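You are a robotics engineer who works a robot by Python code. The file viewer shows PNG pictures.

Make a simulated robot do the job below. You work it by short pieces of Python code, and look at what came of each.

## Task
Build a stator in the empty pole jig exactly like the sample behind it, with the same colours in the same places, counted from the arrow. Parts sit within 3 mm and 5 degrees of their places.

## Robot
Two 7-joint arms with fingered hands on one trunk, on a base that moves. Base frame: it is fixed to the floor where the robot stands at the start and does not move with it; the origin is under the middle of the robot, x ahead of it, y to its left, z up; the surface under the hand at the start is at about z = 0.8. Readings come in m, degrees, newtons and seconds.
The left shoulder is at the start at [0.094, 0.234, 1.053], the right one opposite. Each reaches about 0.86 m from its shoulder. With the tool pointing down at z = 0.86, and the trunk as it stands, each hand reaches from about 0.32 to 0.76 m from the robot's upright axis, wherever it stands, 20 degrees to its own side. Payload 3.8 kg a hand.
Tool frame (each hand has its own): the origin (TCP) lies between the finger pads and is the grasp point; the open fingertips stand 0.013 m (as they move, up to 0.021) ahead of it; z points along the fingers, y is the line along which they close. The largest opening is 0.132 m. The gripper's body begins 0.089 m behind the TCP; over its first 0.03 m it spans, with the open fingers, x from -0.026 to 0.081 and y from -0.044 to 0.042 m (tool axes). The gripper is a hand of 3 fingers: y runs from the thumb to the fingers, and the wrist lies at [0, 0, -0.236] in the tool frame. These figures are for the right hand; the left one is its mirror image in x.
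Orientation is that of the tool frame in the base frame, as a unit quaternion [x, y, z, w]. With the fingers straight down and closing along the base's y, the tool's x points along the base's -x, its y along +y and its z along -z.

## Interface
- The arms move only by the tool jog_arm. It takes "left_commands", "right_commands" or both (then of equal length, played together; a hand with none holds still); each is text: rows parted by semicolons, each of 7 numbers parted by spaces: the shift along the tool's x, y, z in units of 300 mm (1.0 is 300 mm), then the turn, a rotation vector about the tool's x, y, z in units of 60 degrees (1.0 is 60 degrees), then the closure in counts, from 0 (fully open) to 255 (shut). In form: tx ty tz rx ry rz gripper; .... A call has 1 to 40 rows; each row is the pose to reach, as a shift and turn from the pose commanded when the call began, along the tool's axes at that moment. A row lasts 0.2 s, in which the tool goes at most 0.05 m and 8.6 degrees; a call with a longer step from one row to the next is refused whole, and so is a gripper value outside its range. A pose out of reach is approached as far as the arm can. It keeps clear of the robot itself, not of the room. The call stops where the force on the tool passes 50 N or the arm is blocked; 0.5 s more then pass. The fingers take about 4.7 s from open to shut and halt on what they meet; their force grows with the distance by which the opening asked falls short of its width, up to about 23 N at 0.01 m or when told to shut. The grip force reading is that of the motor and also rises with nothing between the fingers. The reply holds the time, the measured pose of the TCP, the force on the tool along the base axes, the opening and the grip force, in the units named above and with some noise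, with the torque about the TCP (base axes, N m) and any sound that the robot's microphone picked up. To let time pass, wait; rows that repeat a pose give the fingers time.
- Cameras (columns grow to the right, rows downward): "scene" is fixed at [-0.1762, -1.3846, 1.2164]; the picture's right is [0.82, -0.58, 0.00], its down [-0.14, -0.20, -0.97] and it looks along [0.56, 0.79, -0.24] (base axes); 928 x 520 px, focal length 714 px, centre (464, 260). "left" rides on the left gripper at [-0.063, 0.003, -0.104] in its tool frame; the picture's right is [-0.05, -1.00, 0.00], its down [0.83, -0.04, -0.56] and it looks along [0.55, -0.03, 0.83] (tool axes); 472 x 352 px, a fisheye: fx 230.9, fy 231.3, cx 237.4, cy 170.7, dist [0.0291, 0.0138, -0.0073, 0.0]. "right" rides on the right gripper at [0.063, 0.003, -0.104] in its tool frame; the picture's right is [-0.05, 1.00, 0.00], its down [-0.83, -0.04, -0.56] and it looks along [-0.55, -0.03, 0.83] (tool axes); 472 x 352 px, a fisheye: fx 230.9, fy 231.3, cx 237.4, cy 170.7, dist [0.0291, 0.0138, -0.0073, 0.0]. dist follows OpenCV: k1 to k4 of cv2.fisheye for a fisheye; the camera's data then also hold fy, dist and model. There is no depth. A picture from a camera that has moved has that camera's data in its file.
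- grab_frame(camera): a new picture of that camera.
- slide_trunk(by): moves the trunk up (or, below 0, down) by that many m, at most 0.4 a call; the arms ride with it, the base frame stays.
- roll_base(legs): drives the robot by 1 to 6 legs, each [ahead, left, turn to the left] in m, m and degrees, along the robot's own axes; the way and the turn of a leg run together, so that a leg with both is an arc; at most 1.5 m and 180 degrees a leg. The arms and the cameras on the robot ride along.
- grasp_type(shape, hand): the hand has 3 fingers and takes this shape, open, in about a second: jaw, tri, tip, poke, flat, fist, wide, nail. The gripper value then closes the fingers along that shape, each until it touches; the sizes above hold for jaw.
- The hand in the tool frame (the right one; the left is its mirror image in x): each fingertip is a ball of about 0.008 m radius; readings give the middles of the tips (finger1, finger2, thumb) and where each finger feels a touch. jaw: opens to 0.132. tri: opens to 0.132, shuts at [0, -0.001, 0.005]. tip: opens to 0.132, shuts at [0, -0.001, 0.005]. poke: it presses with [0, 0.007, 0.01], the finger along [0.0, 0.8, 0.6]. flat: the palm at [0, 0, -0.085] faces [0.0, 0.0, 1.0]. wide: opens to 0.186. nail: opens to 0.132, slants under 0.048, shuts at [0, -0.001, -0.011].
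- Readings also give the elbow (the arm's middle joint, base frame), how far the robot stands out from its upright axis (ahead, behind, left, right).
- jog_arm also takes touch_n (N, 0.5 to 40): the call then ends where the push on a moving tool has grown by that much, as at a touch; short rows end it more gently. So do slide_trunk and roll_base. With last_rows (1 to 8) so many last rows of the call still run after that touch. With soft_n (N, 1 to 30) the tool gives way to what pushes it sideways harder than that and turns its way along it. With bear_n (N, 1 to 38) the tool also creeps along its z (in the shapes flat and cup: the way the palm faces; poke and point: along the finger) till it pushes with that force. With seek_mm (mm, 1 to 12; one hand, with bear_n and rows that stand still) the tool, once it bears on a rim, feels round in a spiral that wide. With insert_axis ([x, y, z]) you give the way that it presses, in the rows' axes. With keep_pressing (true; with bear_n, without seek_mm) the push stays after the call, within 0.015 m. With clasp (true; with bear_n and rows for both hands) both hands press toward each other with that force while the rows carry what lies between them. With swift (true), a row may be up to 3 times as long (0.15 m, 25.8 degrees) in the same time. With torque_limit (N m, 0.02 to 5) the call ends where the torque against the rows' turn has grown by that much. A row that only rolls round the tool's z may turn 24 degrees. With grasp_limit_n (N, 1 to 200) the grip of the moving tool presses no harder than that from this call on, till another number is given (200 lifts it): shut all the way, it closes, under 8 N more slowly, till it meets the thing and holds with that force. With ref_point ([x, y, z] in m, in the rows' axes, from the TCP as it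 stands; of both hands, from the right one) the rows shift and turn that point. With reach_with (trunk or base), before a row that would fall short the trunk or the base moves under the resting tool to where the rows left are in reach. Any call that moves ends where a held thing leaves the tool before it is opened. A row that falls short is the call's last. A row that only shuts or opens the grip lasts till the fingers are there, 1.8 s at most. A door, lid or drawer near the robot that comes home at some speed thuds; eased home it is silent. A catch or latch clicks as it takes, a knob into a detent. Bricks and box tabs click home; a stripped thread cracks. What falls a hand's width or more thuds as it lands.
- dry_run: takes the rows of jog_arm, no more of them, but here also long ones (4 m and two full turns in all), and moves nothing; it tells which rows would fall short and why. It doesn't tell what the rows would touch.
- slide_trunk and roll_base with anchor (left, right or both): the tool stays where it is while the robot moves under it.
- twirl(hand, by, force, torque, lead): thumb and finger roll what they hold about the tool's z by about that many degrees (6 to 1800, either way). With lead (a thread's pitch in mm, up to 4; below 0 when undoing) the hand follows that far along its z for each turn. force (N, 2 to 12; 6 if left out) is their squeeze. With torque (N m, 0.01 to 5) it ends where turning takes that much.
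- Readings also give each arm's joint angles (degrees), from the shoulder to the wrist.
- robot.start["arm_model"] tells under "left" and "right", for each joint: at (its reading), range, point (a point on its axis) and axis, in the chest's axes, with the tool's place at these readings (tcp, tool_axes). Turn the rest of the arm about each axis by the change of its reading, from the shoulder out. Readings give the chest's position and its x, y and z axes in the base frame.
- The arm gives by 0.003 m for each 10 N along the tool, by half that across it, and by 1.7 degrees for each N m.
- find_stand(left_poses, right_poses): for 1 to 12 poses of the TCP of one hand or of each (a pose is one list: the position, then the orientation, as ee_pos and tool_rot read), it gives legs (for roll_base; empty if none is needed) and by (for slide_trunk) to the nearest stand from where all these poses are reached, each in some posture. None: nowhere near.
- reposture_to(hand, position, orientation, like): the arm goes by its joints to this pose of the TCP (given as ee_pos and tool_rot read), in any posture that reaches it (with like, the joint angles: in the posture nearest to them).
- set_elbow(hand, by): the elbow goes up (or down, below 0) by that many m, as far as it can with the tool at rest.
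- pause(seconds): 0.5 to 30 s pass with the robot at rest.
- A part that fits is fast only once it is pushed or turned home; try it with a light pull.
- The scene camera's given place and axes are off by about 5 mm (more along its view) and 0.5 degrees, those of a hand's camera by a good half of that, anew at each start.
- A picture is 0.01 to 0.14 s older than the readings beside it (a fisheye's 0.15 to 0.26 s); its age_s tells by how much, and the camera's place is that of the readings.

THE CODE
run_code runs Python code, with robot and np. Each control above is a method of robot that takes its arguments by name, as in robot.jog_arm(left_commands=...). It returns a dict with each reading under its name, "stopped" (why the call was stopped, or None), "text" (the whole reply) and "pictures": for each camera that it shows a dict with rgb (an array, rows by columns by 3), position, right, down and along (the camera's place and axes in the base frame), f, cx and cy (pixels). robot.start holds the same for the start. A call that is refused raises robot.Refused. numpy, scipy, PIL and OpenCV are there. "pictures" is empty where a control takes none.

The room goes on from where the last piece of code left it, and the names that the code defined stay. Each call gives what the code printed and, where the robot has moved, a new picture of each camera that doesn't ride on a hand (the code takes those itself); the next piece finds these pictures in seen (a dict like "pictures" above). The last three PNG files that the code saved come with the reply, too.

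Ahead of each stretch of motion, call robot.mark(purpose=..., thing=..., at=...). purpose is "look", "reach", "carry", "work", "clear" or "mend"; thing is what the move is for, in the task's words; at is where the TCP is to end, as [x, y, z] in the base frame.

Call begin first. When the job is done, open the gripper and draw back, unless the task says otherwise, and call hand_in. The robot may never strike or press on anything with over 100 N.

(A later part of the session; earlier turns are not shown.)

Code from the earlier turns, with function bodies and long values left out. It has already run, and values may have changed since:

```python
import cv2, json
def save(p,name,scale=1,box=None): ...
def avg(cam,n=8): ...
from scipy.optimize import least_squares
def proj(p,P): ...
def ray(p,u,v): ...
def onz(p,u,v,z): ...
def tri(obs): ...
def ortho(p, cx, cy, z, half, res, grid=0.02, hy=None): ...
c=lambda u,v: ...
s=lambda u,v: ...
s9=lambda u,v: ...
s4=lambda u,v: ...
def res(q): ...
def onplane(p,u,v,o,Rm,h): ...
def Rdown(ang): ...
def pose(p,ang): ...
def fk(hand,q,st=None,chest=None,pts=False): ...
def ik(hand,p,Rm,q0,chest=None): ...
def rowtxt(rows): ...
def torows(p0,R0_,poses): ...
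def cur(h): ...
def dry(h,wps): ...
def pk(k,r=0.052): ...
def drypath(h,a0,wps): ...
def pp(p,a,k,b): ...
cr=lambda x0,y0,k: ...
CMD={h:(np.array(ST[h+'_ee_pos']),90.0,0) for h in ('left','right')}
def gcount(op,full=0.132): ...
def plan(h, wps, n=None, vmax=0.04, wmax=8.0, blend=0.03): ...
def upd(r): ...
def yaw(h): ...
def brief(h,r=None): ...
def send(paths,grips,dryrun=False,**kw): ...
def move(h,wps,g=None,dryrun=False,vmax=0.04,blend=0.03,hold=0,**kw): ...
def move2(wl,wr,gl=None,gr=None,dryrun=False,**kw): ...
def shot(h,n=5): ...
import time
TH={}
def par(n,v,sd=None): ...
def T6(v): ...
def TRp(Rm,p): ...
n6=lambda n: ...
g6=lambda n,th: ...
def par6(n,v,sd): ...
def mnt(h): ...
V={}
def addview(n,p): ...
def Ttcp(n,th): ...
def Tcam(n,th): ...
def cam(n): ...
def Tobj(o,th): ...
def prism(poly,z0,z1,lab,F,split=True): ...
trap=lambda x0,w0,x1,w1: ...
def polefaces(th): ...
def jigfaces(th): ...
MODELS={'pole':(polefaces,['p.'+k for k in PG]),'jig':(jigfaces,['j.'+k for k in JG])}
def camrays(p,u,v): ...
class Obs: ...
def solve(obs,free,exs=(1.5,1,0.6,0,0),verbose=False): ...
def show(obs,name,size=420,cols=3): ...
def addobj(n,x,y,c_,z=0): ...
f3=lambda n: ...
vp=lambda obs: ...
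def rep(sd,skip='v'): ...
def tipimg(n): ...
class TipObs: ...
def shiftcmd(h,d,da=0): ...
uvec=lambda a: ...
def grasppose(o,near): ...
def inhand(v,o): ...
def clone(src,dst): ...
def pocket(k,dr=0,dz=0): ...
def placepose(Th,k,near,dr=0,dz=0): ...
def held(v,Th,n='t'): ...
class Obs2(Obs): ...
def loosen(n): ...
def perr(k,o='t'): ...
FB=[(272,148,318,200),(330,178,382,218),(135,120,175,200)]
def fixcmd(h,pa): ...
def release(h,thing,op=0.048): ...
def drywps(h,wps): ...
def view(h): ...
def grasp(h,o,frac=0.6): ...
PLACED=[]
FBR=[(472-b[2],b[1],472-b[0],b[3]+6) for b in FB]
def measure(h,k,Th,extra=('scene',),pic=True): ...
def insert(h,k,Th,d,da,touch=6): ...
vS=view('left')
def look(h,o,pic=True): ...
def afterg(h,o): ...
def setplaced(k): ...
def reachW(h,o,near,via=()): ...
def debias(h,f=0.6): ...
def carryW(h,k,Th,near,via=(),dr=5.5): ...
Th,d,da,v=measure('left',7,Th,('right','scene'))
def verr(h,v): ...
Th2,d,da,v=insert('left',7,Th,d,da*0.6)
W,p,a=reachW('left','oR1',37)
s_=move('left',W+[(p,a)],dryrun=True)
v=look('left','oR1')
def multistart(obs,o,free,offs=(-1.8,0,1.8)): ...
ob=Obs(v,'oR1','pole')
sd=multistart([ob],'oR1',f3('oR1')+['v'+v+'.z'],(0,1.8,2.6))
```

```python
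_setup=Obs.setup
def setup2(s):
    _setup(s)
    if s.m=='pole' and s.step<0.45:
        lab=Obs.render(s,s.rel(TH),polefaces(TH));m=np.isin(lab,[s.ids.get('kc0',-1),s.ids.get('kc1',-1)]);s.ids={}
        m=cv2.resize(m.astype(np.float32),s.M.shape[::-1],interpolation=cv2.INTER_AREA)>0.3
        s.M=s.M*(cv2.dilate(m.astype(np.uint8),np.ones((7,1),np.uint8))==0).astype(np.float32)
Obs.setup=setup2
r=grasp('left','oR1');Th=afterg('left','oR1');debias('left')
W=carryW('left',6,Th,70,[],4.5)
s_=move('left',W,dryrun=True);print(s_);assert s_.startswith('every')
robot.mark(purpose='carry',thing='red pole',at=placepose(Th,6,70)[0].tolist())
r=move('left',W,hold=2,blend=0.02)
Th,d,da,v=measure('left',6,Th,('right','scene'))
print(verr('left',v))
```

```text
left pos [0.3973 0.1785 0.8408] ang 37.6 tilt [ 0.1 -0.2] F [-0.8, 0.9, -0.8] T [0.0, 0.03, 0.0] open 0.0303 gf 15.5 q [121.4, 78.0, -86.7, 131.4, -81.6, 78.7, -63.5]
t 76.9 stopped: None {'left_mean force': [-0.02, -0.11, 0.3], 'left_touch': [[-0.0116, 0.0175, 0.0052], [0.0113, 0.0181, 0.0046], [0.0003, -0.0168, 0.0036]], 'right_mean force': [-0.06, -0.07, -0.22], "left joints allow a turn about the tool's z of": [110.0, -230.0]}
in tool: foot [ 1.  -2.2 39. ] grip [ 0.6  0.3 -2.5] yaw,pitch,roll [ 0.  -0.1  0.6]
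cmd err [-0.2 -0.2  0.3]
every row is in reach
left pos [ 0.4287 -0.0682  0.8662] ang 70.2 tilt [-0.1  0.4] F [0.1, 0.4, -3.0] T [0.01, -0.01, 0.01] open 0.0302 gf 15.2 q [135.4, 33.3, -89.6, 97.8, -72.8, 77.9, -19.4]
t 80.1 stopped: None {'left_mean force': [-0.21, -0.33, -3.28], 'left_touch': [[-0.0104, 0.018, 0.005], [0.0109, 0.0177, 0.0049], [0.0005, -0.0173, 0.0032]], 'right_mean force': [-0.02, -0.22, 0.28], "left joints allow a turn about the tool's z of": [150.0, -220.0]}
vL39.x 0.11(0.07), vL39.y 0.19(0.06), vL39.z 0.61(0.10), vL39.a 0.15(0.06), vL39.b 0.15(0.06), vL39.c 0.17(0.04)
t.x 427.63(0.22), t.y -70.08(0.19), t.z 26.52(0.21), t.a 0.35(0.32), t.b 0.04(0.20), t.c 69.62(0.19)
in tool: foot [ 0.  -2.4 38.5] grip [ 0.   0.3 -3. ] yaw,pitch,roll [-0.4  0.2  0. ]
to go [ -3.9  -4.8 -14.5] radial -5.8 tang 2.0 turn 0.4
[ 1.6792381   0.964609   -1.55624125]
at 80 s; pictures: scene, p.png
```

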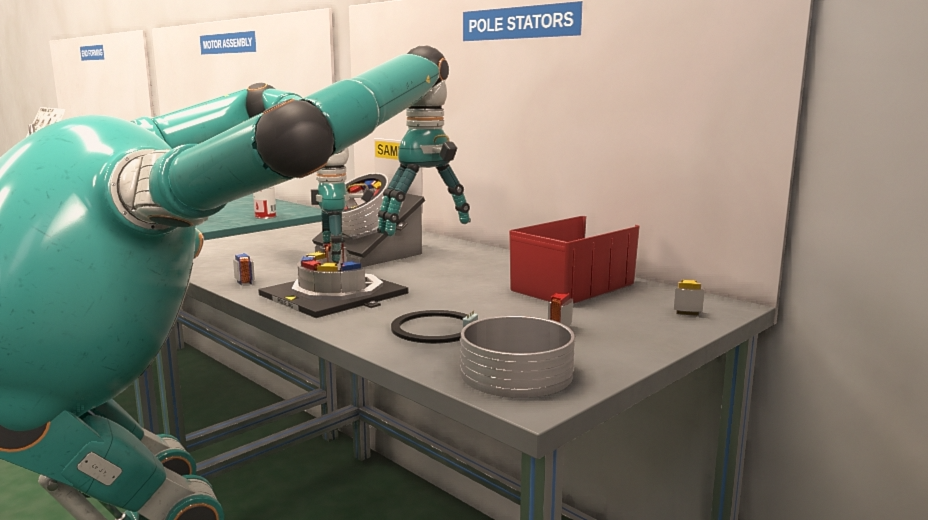

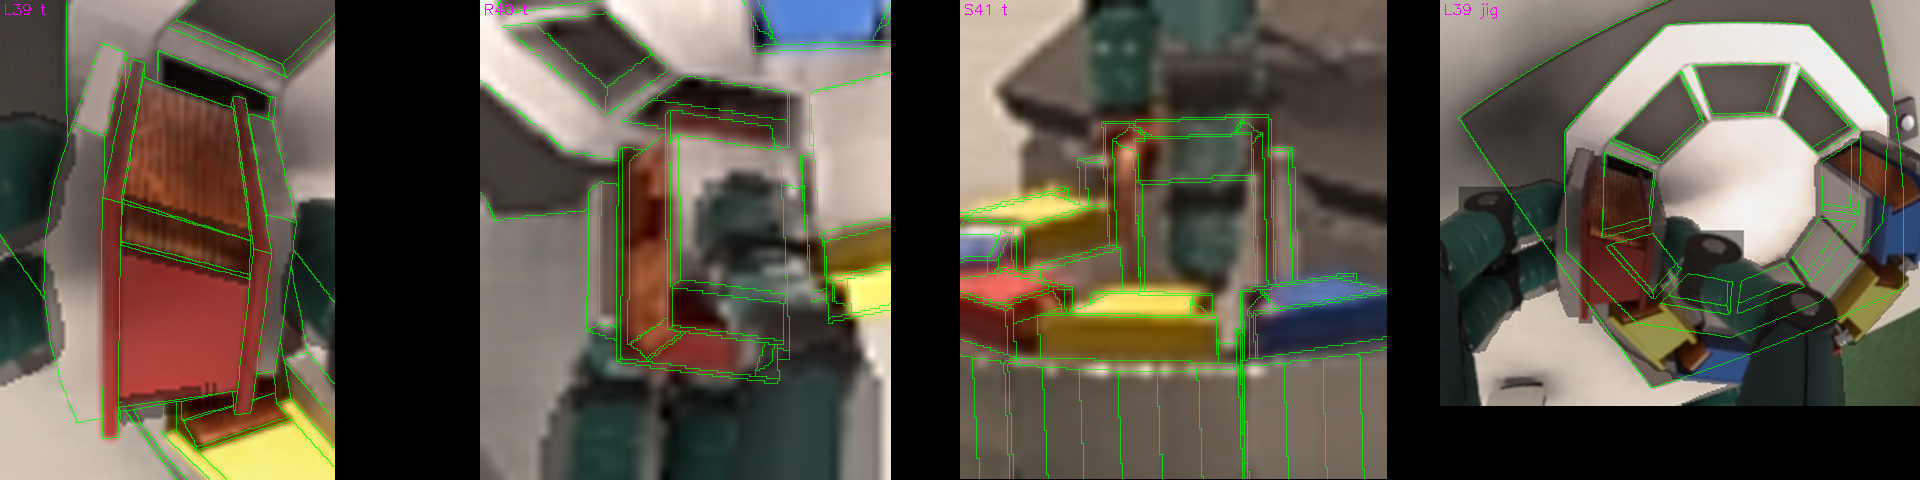

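```python
d[:2]+=0.4*verr('left',v)[:2]
Th2,d,da,v=insert('left',6,Th,d,da*0.6)
```

```text
left pos [ 0.424  -0.0733  0.8548] ang 70.2 tilt [-0.1  0.4] F [0.1, -0.9, -1.5] T [-0.02, 0.02, 0.01] open 0.0303 gf 15.0 q [134.5, 32.1, -90.1, 97.9, -74.0, 77.0, -18.3]
t 82.3 stopped: stopped in row 8 (left hand): the force on the tool changed by as much as was asked; the commanded pose now lies on the row's line, as far along as the tool got {'left_touch': [[-0.011, 0.0179, 0.0046], [0.0111, 0.0173, 0.0049], [0.0005, -0.0174, 0.0035]], "left joints allow a turn about the tool's z of": [150.0, -220.0], 'stopped in row 8 (left hand)': "the force on the tool changed by as much as was asked; the commanded pose now lies on the row's line, as far along as the tool got"}
vL42.x -0.78(0.06), vL42.y 0.92(0.06), vL42.z 0.69(0.10), vL42.a 0.01(0.06), vL42.b 0.26(0.07), vL42.c -0.33(0.04)
t.x 423.87(0.23), t.y -74.38(0.19), t.z 15.69(0.24), t.a 0.91(0.31), t.b -0.28(0.21), t.c 70.04(0.20)
in tool: foot [ 0.3 -2.2 37.8] grip [-0.1  0.4 -3.7] yaw,pitch,roll [-0.5  0.   0.5]
to go [-0.1 -0.5 -3.7] radial -0.5 tang -0.0 turn -0.0
at 82 s; pictures: scene, p.png
```

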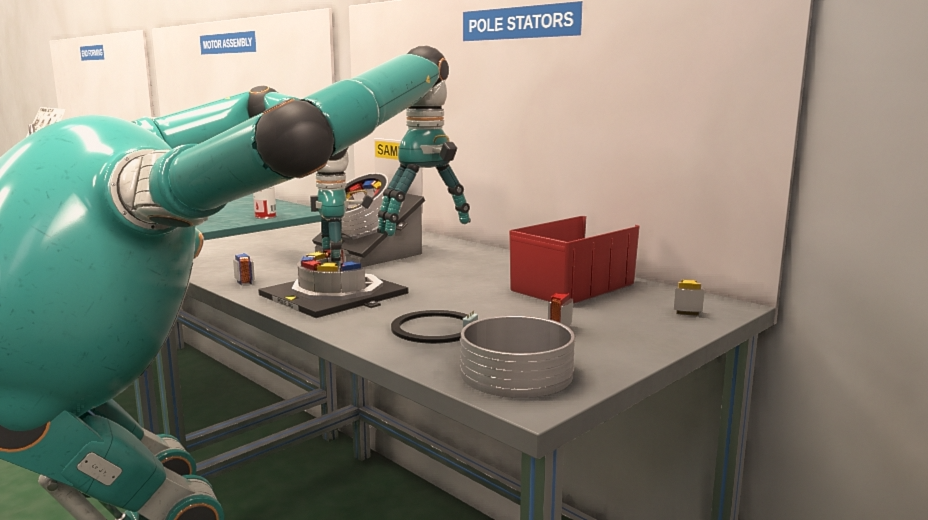

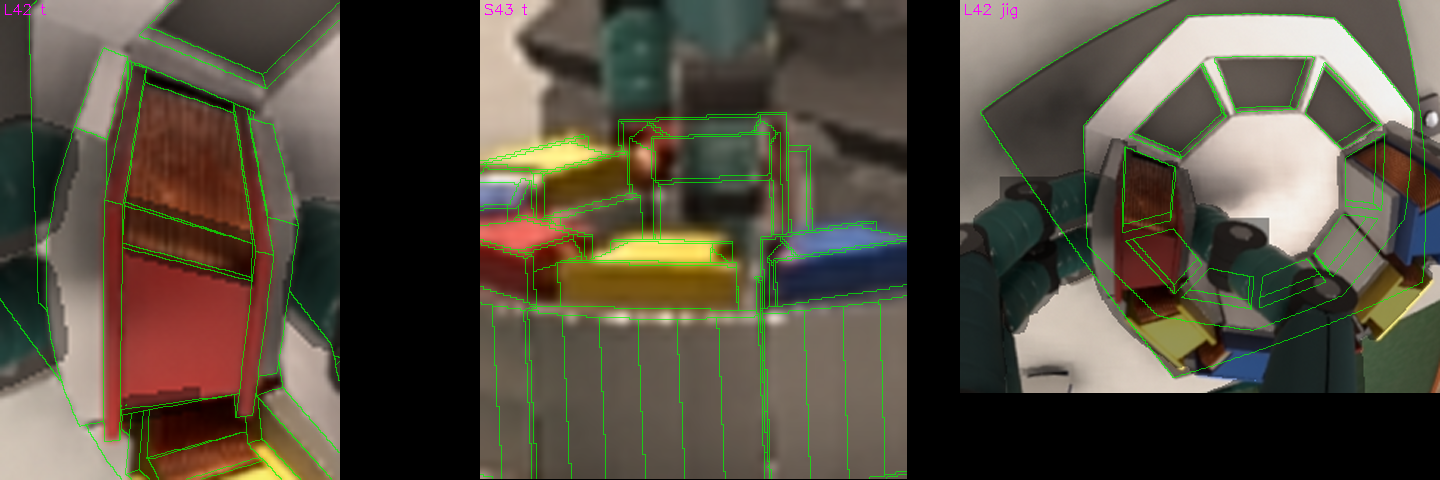

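```python
release('left','red pole');setplaced(6);shiftcmd('left',[0,0,-0.6])
W,p,a=reachW('left','oB1',0)
s_=move('left',W+[(p,a)],dryrun=True);print(s_);assert s_.startswith('every')
robot.mark(purpose='reach',thing='blue pole',at=p.tolist())
r=move('left',W,gcount(0.052),blend=0.02,hold=2)
v=look('left','oB1')
```

```text
left pos [ 0.424  -0.0733  0.8548] ang 70.2 tilt [-0.1  0.4] F [-0.4, -0.4, -0.3] T [-0.01, -0.02, -0.01] open 0.0479 gf 0.1 q [134.5, 32.1, -90.1, 97.9, -74.0, 77.0, -18.3]
t 83.5 stopped: None {'left_mean force': [0.07, 0.38, 0.0], 'right_mean force': [0.06, 0.3, 0.07], "left joints allow a turn about the tool's z of": [150.0, -220.0]}
every row is in reach
left pos [0.2802 0.0559 0.8797] ang -1.6 tilt [0.2 0.1] F [1.0, -0.7, 0.0] T [0.01, -0.01, 0.02] open 0.0515 gf 0.0 q [130.6, 52.4, -77.3, 141.0, -74.8, 80.7, -65.4]
t 86.6 stopped: None {'left_mean force': [0.32, 0.02, -0.03], 'right_mean force': [0.19, 0.09, -0.08], "left joints allow a turn about the tool's z of": [110.0, -250.0]}
oB1.x 277.78(0.07), oB1.y 55.50(0.27), oB1.c -1.70(0.34), vL44.z -0.68(0.39)
in tool: foot [-0.6 -2.7 79.8] grip [-0.5  0.  38.3] yaw,pitch,roll [-0.1  0.2 -0.1]
cmd err [-0.3  0.9 -0.3] rms 12.958996
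at 87 s; pictures: scene, l.png, p.png
```

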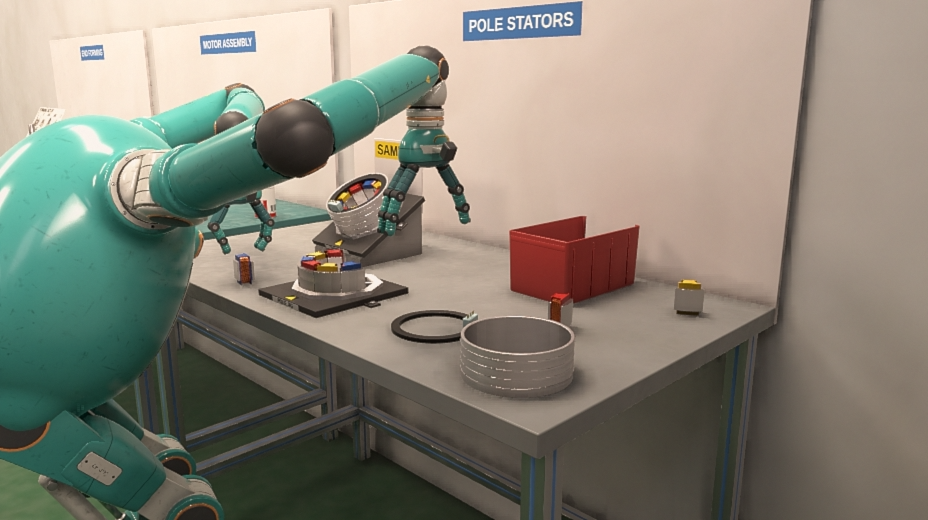

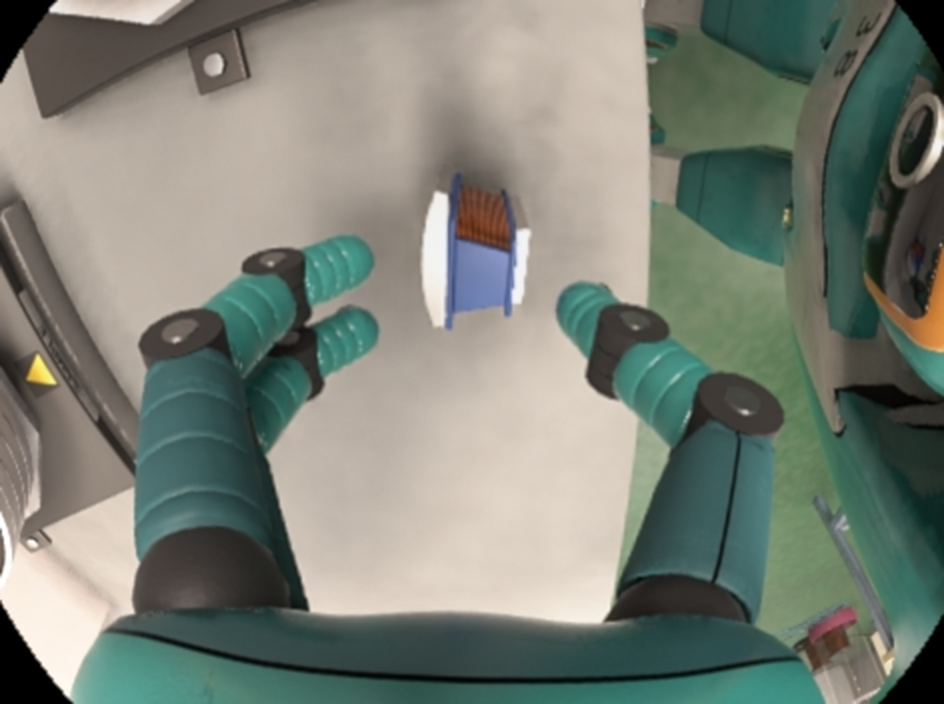

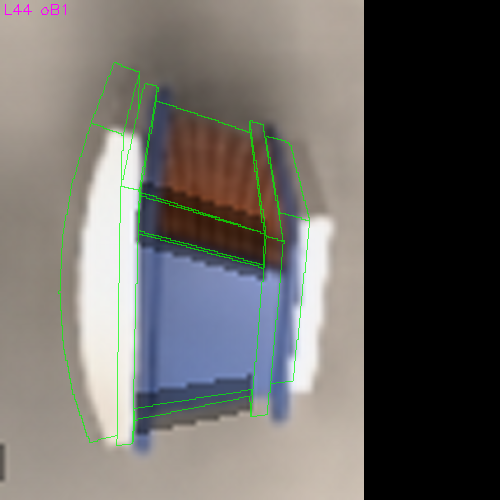

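```python
def gridstart(v,o,rng=(-3,-1.5,0,1.5,3),model='pole',**k):
    x,y=TH[o+'.x'],TH[o+'.y'];ob=Obs2(v,o,model,**k);best=None
    for i in rng:
        for j in rng:
            TH[o+'.x']=x+i;TH[o+'.y']=y+j
            lab=ob.render(ob.rel(TH),MODELS[model][0](TH))
            grp={}
            for nme,idn in ob.ids.items(): grp.setdefault('col' if nme[:2] in('fo','fi','ca') else 'cu' if nme[0]=='k' else nme,[]).append(idn)
            A=np.stack([ob.hp(ob.down(np.isin(lab,g_).astype(np.float32)),0.5).ravel() for g_ in list(grp.values())+[[0]]],1);yv=ob.hp(ob.I,0.5).reshape(-1,3)
            e=((yv-A@np.linalg.solve(A.T@A+1e-2*np.eye(A.shape[1]),A.T@yv))**2).mean()
            if best is None or e<best[0]: best=(e,i,j)
    TH[o+'.x']=x+best[1];TH[o+'.y']=y+best[2];print('grid',best)
def look(h,o,pic=True,rng=(-3,-1.5,0,1.5,3)):
    v=view(h);gridstart(v,o,rng);ob=Obs(v,o,'pole');sd=solve([ob],f3(o)+['v'+v+'.z'],(1,.6,.6,0,0,0,0));rep(sd,'');inhand(v,o)
    print('cmd err',((cur(h)[0]-CMD[h][0])*1000).round(1),'rms',ob.rms)
    if pic: save(V[v],'l.png',2);show([ob],'p.png',500)
    return v
v=look('left','oB1');print(V[v]['position'],cam(v)['position'])
```

```text
grid (np.float64(68.47608976513848), -3, 0)
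oB1.x 275.16(0.04), oB1.y 55.84(0.14), oB1.c -1.43(0.16), vL45.z -0.11(0.24)
in tool: foot [-0.3 -5.4 79.2] grip [-0.3 -2.6 37.7] yaw,pitch,roll [ 0.2  0.2 -0.1]
cmd err [-0.3  0.9 -0.3] rms 6.2605243
[ 0.2812 -0.0077  0.9842] [ 0.27814669 -0.00786576  0.98939989]
at 87 s; pictures: l.png, p.png
```

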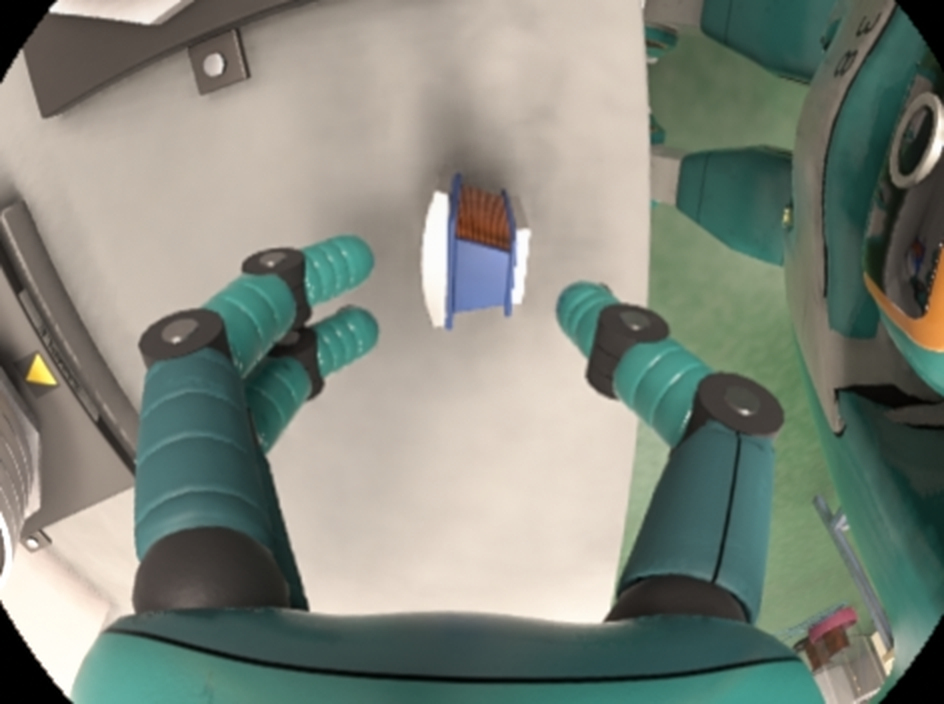

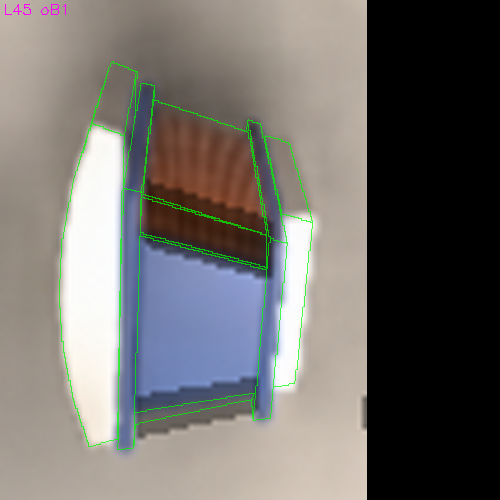

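```python
r=grasp('left','oB1');Th=afterg('left','oB1');debias('left')
W=carryW('left',5,Th,30,[],4.5)
s_=move('left',W,dryrun=True);print(s_);assert s_.startswith('every')
robot.mark(purpose='carry',thing='blue pole',at=placepose(Th,5,30)[0].tolist())
r=move('left',W,hold=2,blend=0.02)
Th,d,da,v=measure('left',5,Th,('right','scene'))
print(verr('left',v))
```

```text
left pos [0.2781 0.0571 0.8401] ang -1.6 tilt [0.2 0.1] F [0.8, -0.5, 0.2] T [-0.01, 0.01, -0.02] open 0.0312 gf 14.3 q [127.4, 50.1, -82.1, 142.5, -82.5, 78.5, -62.4]
t 89.6 stopped: None {'left_mean force': [0.43, 0.0, 0.21], 'left_touch': [[-0.0113, 0.0176, 0.005], [0.0107, 0.0171, 0.0049], [-0.0005, -0.0173, 0.0044]], 'right_mean force': [-0.06, -0.07, -0.11], "left joints allow a turn about the tool's z of": [110.0, -240.0]}
in tool: foot [-0.7 -3.1 39.8] grip [-0.3 -0.  -1.6] yaw,pitch,roll [-0.1  0.7 -0.5]
cmd err [ 0.2  1.8 -2.2]
every row is in reach
left pos [ 0.4585 -0.0957  0.8681] ang 30.0 tilt [0. 0.] F [0.2, -0.2, -3.2] T [0.0, -0.03, 0.02] open 0.0311 gf 14.9 q [132.3, 28.0, -85.6, 86.3, -75.2, 82.7, -64.6]
t 92.6 stopped: None {'left_mean force': [0.08, -0.01, -3.32], 'left_touch': [[-0.0104, 0.0168, 0.0056], [0.0105, 0.0164, 0.0048], [0.0003, -0.0163, 0.0043]], 'right_mean force': [-0.3, -0.23, 0.19], "left joints allow a turn about the tool's z of": [110.0, -270.0]}
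vL47.x -0.53(0.09), vL47.y 1.33(0.09), vL47.z 0.08(0.16), vL47.a -0.19(0.08), vL47.b 0.17(0.08), vL47.c -0.29(0.06)
t.x 457.04(0.16), t.y -96.74(0.19), t.z 27.26(0.13), t.a 0.38(0.28), t.b 0.28(0.14), t.c 30.52(0.13)
in tool: foot [ 0.3 -3.2 40.1] grip [ 0.1 -0.3 -1.3] yaw,pitch,roll [0.2 0.5 0.2]
to go [ -4.4  -2.3 -15.3] radial -5.0 tang 0.2 turn -0.5
[ 1.08564711 -0.84780275  0.07103327]
at 93 s; pictures: scene, p.png
```

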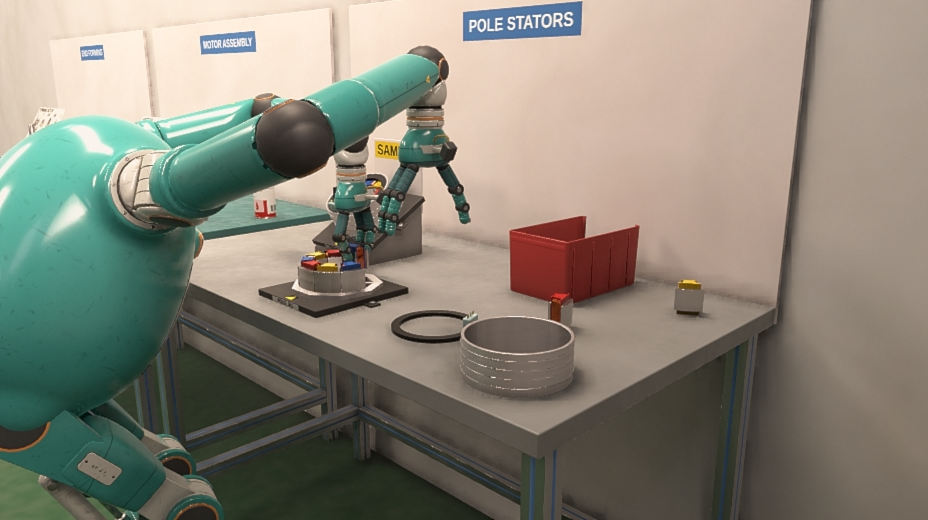

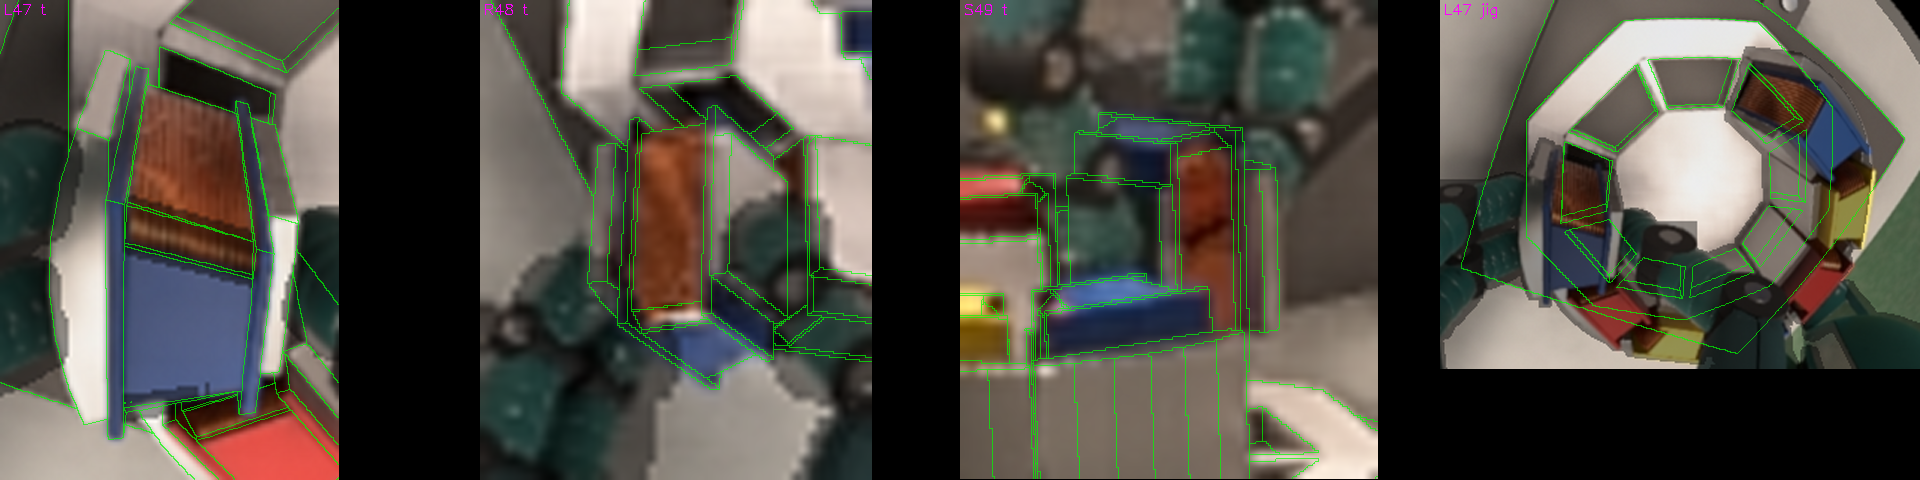

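```python
def measure(h,k,Th,extra=('scene',),pic=True,exs=(2,1.5,1,1,.6,0)):
    v=view(h);held(v,Th);fb=FB if h=='left' else FBR
    oj=Obs(v,'jig','jig',occ=[('t','pole')]+PLACED,boxes=fb);sd=solve([oj],n6('v'+v),exs);rep(sd,'');held(v,Th)
    vs=[v]+[view(e) for e in extra]
    for e in vs[1:]:
        if e[0]!='S': solve([Obs(e,'jig','jig',occ=[('t','pole')]+PLACED)],n6('v'+e),exs)
    os_=[Obs2(e,'t','pole',bg=[('jig','jig')]+PLACED,w=1 if e==v else .5) for e in vs]
    sd=solve(os_,n6('t'),(1,.6,.6,0,0,0,0,0));rep(sd,'');Th=inhand(v,'t');d,da=perr(k)
    if pic: show(os_+[oj],'p.png',480,4)
    return Th,d,da,v
Th,d,da,v=measure('left',5,Th,('right','scene'))
assert abs(d@uvec(120))<2 and -7<d@uvec(30)<-3
d[:2]+=0.4*verr('left',v)[:2]
Th2,d,da,v=insert('left',5,Th,d,da*0.6)
```

```text
vL50.x -0.37(0.07), vL50.y 1.78(0.08), vL50.z 0.37(0.14), vL50.a -0.08(0.07), vL50.b 0.22(0.06), vL50.c -0.40(0.04)
t.x 457.18(0.15), t.y -96.41(0.19), t.z 27.03(0.13), t.a 0.47(0.28), t.b 0.48(0.13), t.c 30.64(0.12)
in tool: foot [ 0.3 -3.3 40.1] grip [ 0.1 -0.3 -1.4] yaw,pitch,roll [0.2 0.6 0.3]
to go [ -4.6  -2.7 -15. ] radial -5.3 tang -0.0 turn -0.6
left pos [ 0.4546 -0.0991  0.8566] ang 30.0 tilt [0. 0.] F [-0.4, -0.3, -1.3] T [0.02, 0.03, -0.02] open 0.0311 gf 14.3 q [131.3, 27.2, -86.1, 86.9, -76.2, 81.7, -63.5]
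t 94.8 stopped: stopped in row 8 (left hand): the force on the tool changed by as much as was asked; the commanded pose now lies on the row's line, as far along as the tool got {'left_touch': [[-0.0112, 0.0172, 0.0056], [0.0104, 0.0173, 0.005], [-0.0005, -0.0168, 0.0043]], "left joints allow a turn about the tool's z of": [110.0, -270.0], 'stopped in row 8 (left hand)': "the force on the tool changed by as much as was asked; the commanded pose now lies on the row's line, as far along as the tool got"}
vL53.x -0.04(0.06), vL53.y 1.68(0.06), vL53.z 1.53(0.12), vL53.a 0.05(0.07), vL53.b 0.34(0.06), vL53.c -0.35(0.04)
t.x 452.54(0.15), t.y -99.06(0.17), t.z 14.30(0.13), t.a 1.22(0.27), t.b 0.61(0.13), t.c 30.40(0.12)
in tool: foot [ 0.9 -3.4 40.2] grip [ 0.3 -0.4 -1.3] yaw,pitch,roll [0.  0.6 0.9]
to go [ 0.1 -0.  -2.3] radial 0.1 tang -0.1 turn -0.4
at 95 s; pictures: scene, p.png
```

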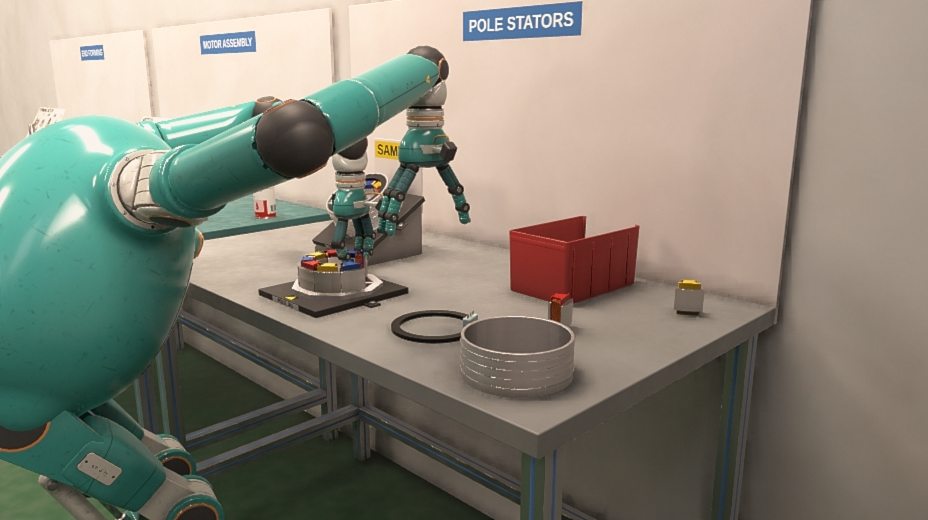

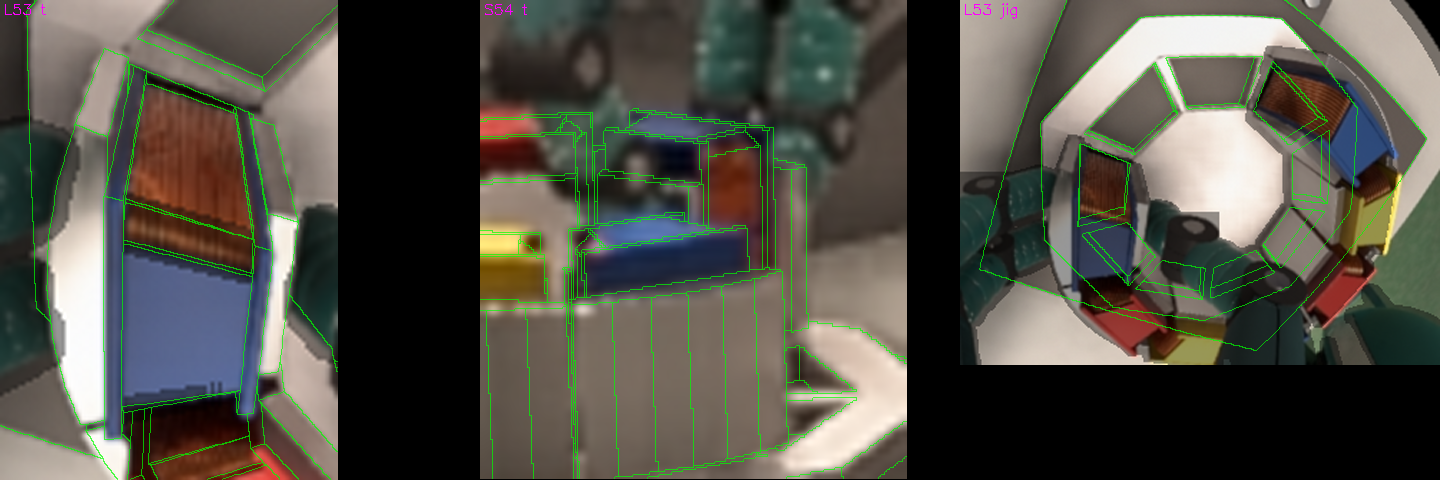

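```python
def tube(ro,ri,z0,z1,F,lab,n=36,g=3):
    a=np.linspace(0,2*np.pi,n+1);c_,s_=np.cos(a)*1.0025,np.sin(a)*1.0025
    for i in range(n):
        o0,o1,i0,i1=(ro*c_[i],ro*s_[i]),(ro*c_[i+1],ro*s_[i+1]),(ri*c_[i],ri*s_[i]),(ri*c_[i+1],ri*s_[i+1])
        F.append((np.array([[*i0,z1],[*o0,z1],[*o1,z1],[*i1,z1]]),lab+'T%d'%(i//g)))
        F.append((np.array([[*o0,z0],[*o1,z0],[*o1,z1],[*o0,z1]]),lab+'o%d'%(i//g)))
        F.append((np.array([[*i1,z0],[*i0,z0],[*i0,z1],[*i1,z1]]),lab+'i%d'%(i//g)))
SG=dict(ro=80,ri=76,h=68);RG=dict(ro=73,ri=60,h=6,x0=59,x1=72,w=18,hc=20)
for k,v in SG.items(): par('s.'+k,v,4)
for k,v in RG.items(): par('g.'+k,v,3)
def sleevefaces(th):
    F=[];tube(th['s.ro'],th['s.ri'],0,th['s.h'],F,'s');return F
def ringfaces(th):
    F=[];tube(th['g.ro'],th['g.ri'],0,th['g.h'],F,'g');prism(trap(th['g.x0'],th['g.w'],th['g.x1'],th['g.w']),th['g.h'],th['g.hc'],'con',F);return F
MODELS['sleeve']=(sleevefaces,['s.'+k for k in SG]);MODELS['ring']=(ringfaces,['g.'+k for k in RG])
cR=cam('R1');A=onz(cR,551/2.5,90/2.5,.806);B=onz(cR,551/2.5,366/2.5,.806);C=onz(cR,407/2.5,229/2.5,.806);D=onz(cR,696/2.5,229/2.5,.806);E=onz(cR,463/2.5,141/2.5,.82)
rc=np.array([(C[0]+D[0])/2,(A[1]+B[1])/2]);print(A,B,C,D,E,rc)
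addobj('ring',*(rc*1000),np.degrees(np.arctan2(*(E[:2]-rc)[::-1])))
cS=cam('S0');X=onz(cS,*s4(550,298),0.868);print(X);addobj('sleeve',X[0]*1000,X[1]*1000,0)
X=onz(cR,*cr(35,0,14)(335,330),0.858);print(X);addobj('oR3',X[0]*1000,X[1]*1000,-60)
X=onz(cS,*s4(1238,86),0.858);print(X);addobj('oY3',X[0]*1000,X[1]*1000,212)
OR=[Obs(v,'ring','ring',occ=[('sleeve','sleeve')] if v=='S0' else ()) for v in ('R1','R0','S0')];OS=[Obs(v,'sleeve','sleeve') for v in ('S0','R0')]
sd=solve(OR,f3('ring'),(2,1.5,1));sd=solve(OR,f3('ring')+MODELS['ring'][1],(1,1,.6,.6,0,0,0));rep(sd,'')
sd=solve(OS,f3('sleeve')[:2],(2,1.5,1));sd=solve(OS,f3('sleeve')[:2]+MODELS['sleeve'][1],(1.5,1,1,.6,.6,0,0,0));rep(sd,'')
O3=[Obs('R1','oR3','pole'),Obs('S0','oR3','pole',occ=[('sleeve','sleeve')],w=.3),Obs('S0','oY3','pole')]
sd=solve(O3,f3('oR3')+f3('oY3'),(2,1.5,1.5,1,1,.6,.6,0,0,0));rep(sd,'')
show(OR+OS+O3,'p.png',450,4)
```

```text
[ 0.4476283  -0.48066286  0.806     ] [ 0.45879611 -0.33118467  0.806     ] [ 0.52799027 -0.41739654  0.806     ] [ 0.37824255 -0.40792633  0.806     ] [ 0.48929864 -0.46077731  0.82      ] [ 0.45311641 -0.40592377]
[ 0.42731063 -0.65745033  0.868     ]
[ 0.6249349  -0.53124394  0.858     ]
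[ 0.87316705 -0.59893731  0.858     ]
ring.x 454.25(0.05), ring.y -406.32(0.06), ring.c -57.28(0.16), g.ro 75.38(0.06), g.ri 60.61(0.05), g.h 6.07(0.10), g.x0 58.36(0.18), g.x1 72.54(0.14), g.w 18.45(0.20), g.hc 21.95(0.66)
sleeve.x 428.52(0.13), sleeve.y -655.09(0.14), s.ro 78.12(0.11), s.ri 73.39(0.09), s.h 67.60(0.08)
oR3.x 622.47(0.19), oR3.y -530.58(0.12), oR3.c -63.12(0.42), oY3.x 867.84(0.41), oY3.y -603.16(0.38), oY3.c 221.87(1.24)
at 95 s; pictures: p.png
```

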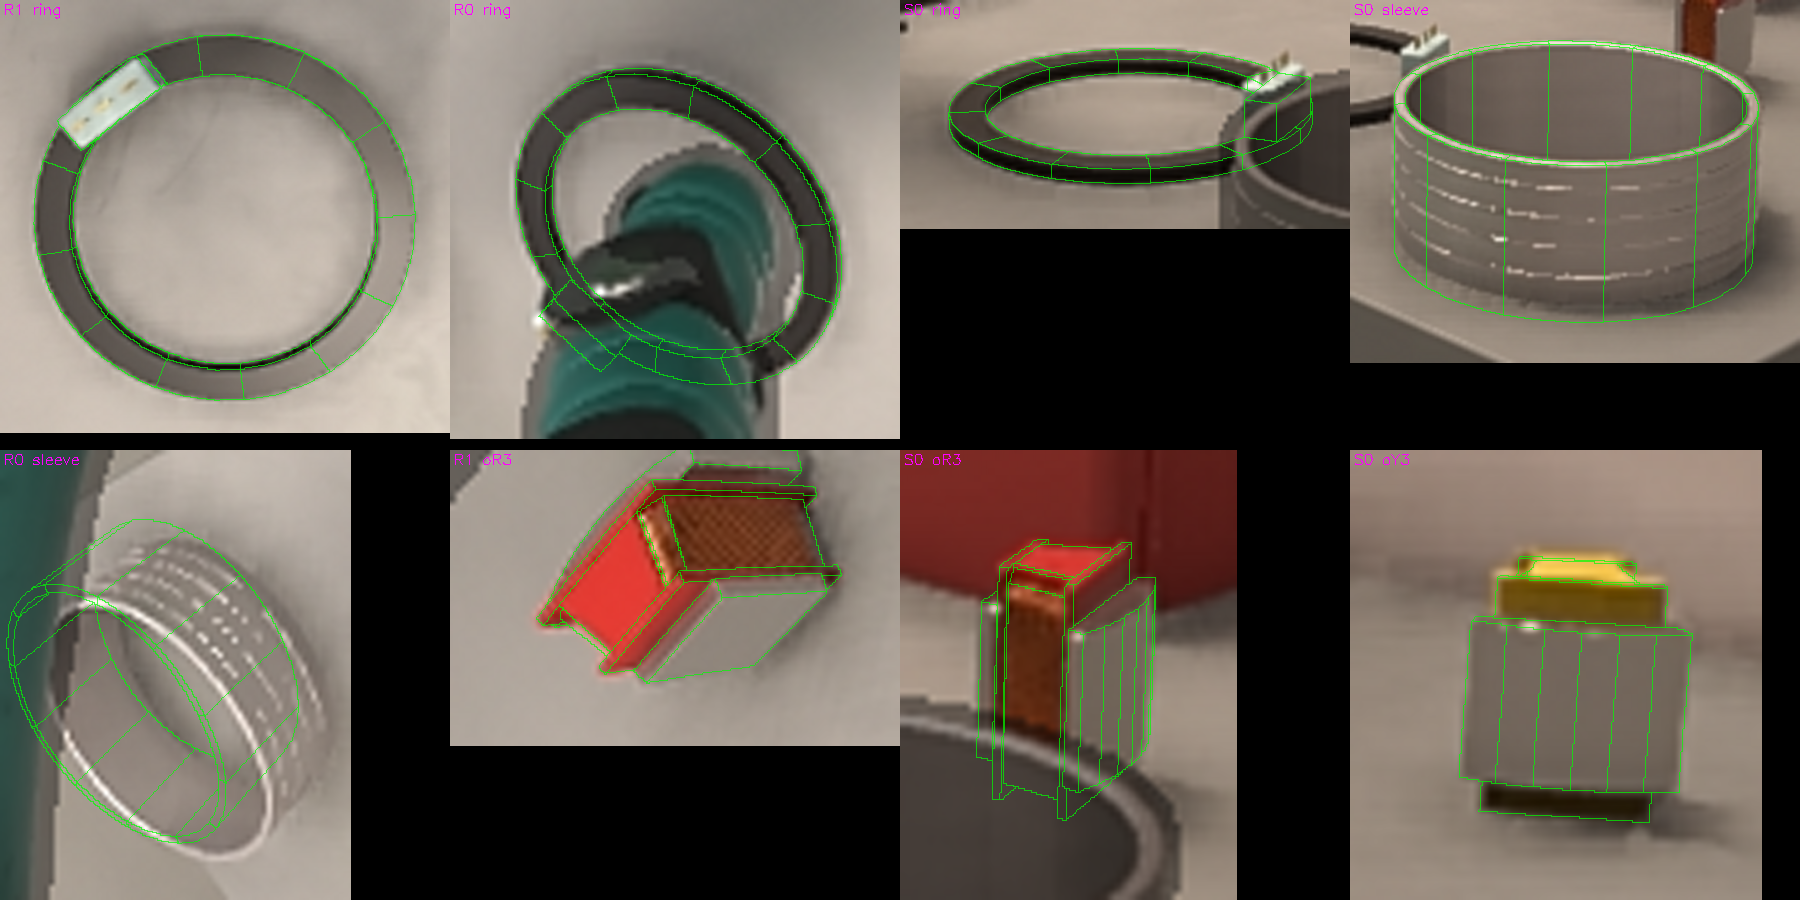

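```python
par('s.h',59,4);par('s.ro',81,4);par('s.ri',76.5,4)
X=onz(cS,*s4(550,298),0.8596);print(X);addobj('sleeve',X[0]*1000,X[1]*1000,0)
OS=[Obs(v,'sleeve','sleeve') for v in ('S0','R0')]
sd=solve(OS,f3('sleeve')[:2],(2,1.5,1));sd=solve(OS,f3('sleeve')[:2]+MODELS['sleeve'][1],(1.5,1,1,1,1,.6,.6,.6,0,0,0));rep(sd,'')
# sample
MG=dict(zs=20.3,zr=72,ar=0,zp=13.6)
for k,v in MG.items(): par('a.'+k,v,4)
def xf(F,T,pre): return [(f@T[:3,:3].T+T[:3,3],pre+l) for f,l in F]
def samplefaces(th):
    F=[f for f in jigfaces(th) if f[1][0]!='r' and f[1][0]!='c']
    F+=xf(sleevefaces(th),T6([0,0,th['a.zs'],0,0,0]),'')+xf(ringfaces(th),T6([0,0,th['a.zr'],0,0,th['a.ar']]),'')
    P=[f for f in polefaces(th) if f[1] in('fiT','fis3','capT','kc0','kc1','shT','shs3','ks0','ks2')]
    for k in range(9): F+=xf(P,T6(np.r_[55.1*uvec(40*k)[:2],th['a.zp'],0,0,40*k]),'P%d'%k)
    return F
MODELS['sample']=(samplefaces,['a.'+k for k in MG])
par6('smp',[612,130,94,0,30,190],[20,20,20,.5,2,1])
cv_=cam(vS)
def sres(q):
    th=dict(TH);th.update(zip(n6('smp'),q[:6]));th.update(zip(n6('v'+vS),q[6:]));T=Tobj('smp',th);P=lambda a,b:(T@[a,b,12.2,1])[:3]/1000
    Tc=Tcam(vS,th);cv_.update(position=Tc[:3,3]/1000,right=Tc[:3,0],down=Tc[:3,1],along=Tc[:3,2]);c3=cr(0,0,3);cL=cam('L1')
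    r=[proj(cS,P(117.5,-100))-s9(65,722),proj(cS,P(117.5,100))-s9(520,852),proj(cS,P(-99.5,100))-s9(1065,328),
       proj(cam('R0'),P(117.5,100))-c(762,478),proj(cam('R0'),P(-99.5,100))-c(789,695),proj(cam('L0'),P(117.5,-100))-c(466,27),proj(cL,P(117.5,-100))-c(1029,4),
       proj(cv_,P(117.5,100))-c3(501,337),proj(cv_,P(117.5,-100))-c3(955,358),proj(cv_,P(-99.5,100))-c3(499,807),proj(cv_,P(-99.5,-100))-c3(917,820)]
    Tj=Tobj('jig',th);r+=[proj(cv_,(Tj@[-99.5,100,12.2,1])[:3]/1000)-c3(129,243),proj(cv_,(Tj@[-99.5,-100,12.2,1])[:3]/1000)-c3(460,208)]
    return np.r_[np.ravel(r),q[6:9]/5,q[9:]/.3,q[3]/.2]
f=least_squares(sres,np.r_[g6('smp',TH),np.zeros(6)]);print(f.x.round(2),f.fun.round(1))
TH.update(zip(n6('smp'),f.x[:6]));par6('v'+vS,f.x[6:],[3,3,3,.3,.3,.3])
OA=[Obs(vS,'smp','sample'),Obs('S0','smp','sample')]
t=time.time();sd=solve(OA,n6('smp')+n6('v'+vS)+MODELS['sample'][1],(1,1,.6,.6,0,0));rep(sd,'');print(time.time()-t)
show(OS,'p.png',450,4);show(OA,'a.png',900)
```

```text
[ 0.44202634 -0.63966322  0.8596    ]
sleeve.x 441.32(0.14), sleeve.y -639.69(0.14), s.ro 79.79(0.10), s.ri 74.87(0.09), s.h 60.36(0.08)
[ 6.2383e+02  1.3524e+02  8.0560e+01 -5.0000e-02  3.0340e+01  1.8998e+02
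 -5.1800e+00  1.2050e+01  1.6000e+00 -1.9000e-01 -9.0000e-02  2.0000e-01] [-0.   0.4 -0.1 -0.2  1.3 -0.1 -0.3  1.7 -0.2  1.3 -0.8 -0.3 -1.2 -0.9
 -0.1 -0.4 -0.3  0.1 -0.3  0.1 -0.4 -0.2 -0.6  0.4  0.7 -0.3 -1.   2.4
  0.3 -0.6 -0.3  0.7 -0.3]
smp.x 622.09(0.26), smp.y 134.80(0.42), smp.z 81.30(0.19), smp.a 0.08(0.10), smp.b 30.11(0.08), smp.c 190.14(0.17), vL15.x -4.85(0.32), vL15.y 12.15(0.45), vL15.z 5.18(0.24), vL15.a -0.31(0.10), vL15.b 0.09(0.10), vL15.c 0.15(0.14), a.zs 22.10(0.18), a.zr 73.08(0.19), a.ar -0.56(0.11), a.zp 13.19(0.19)
10.014638900756836
at 95 s; pictures: p.png, a.png
```

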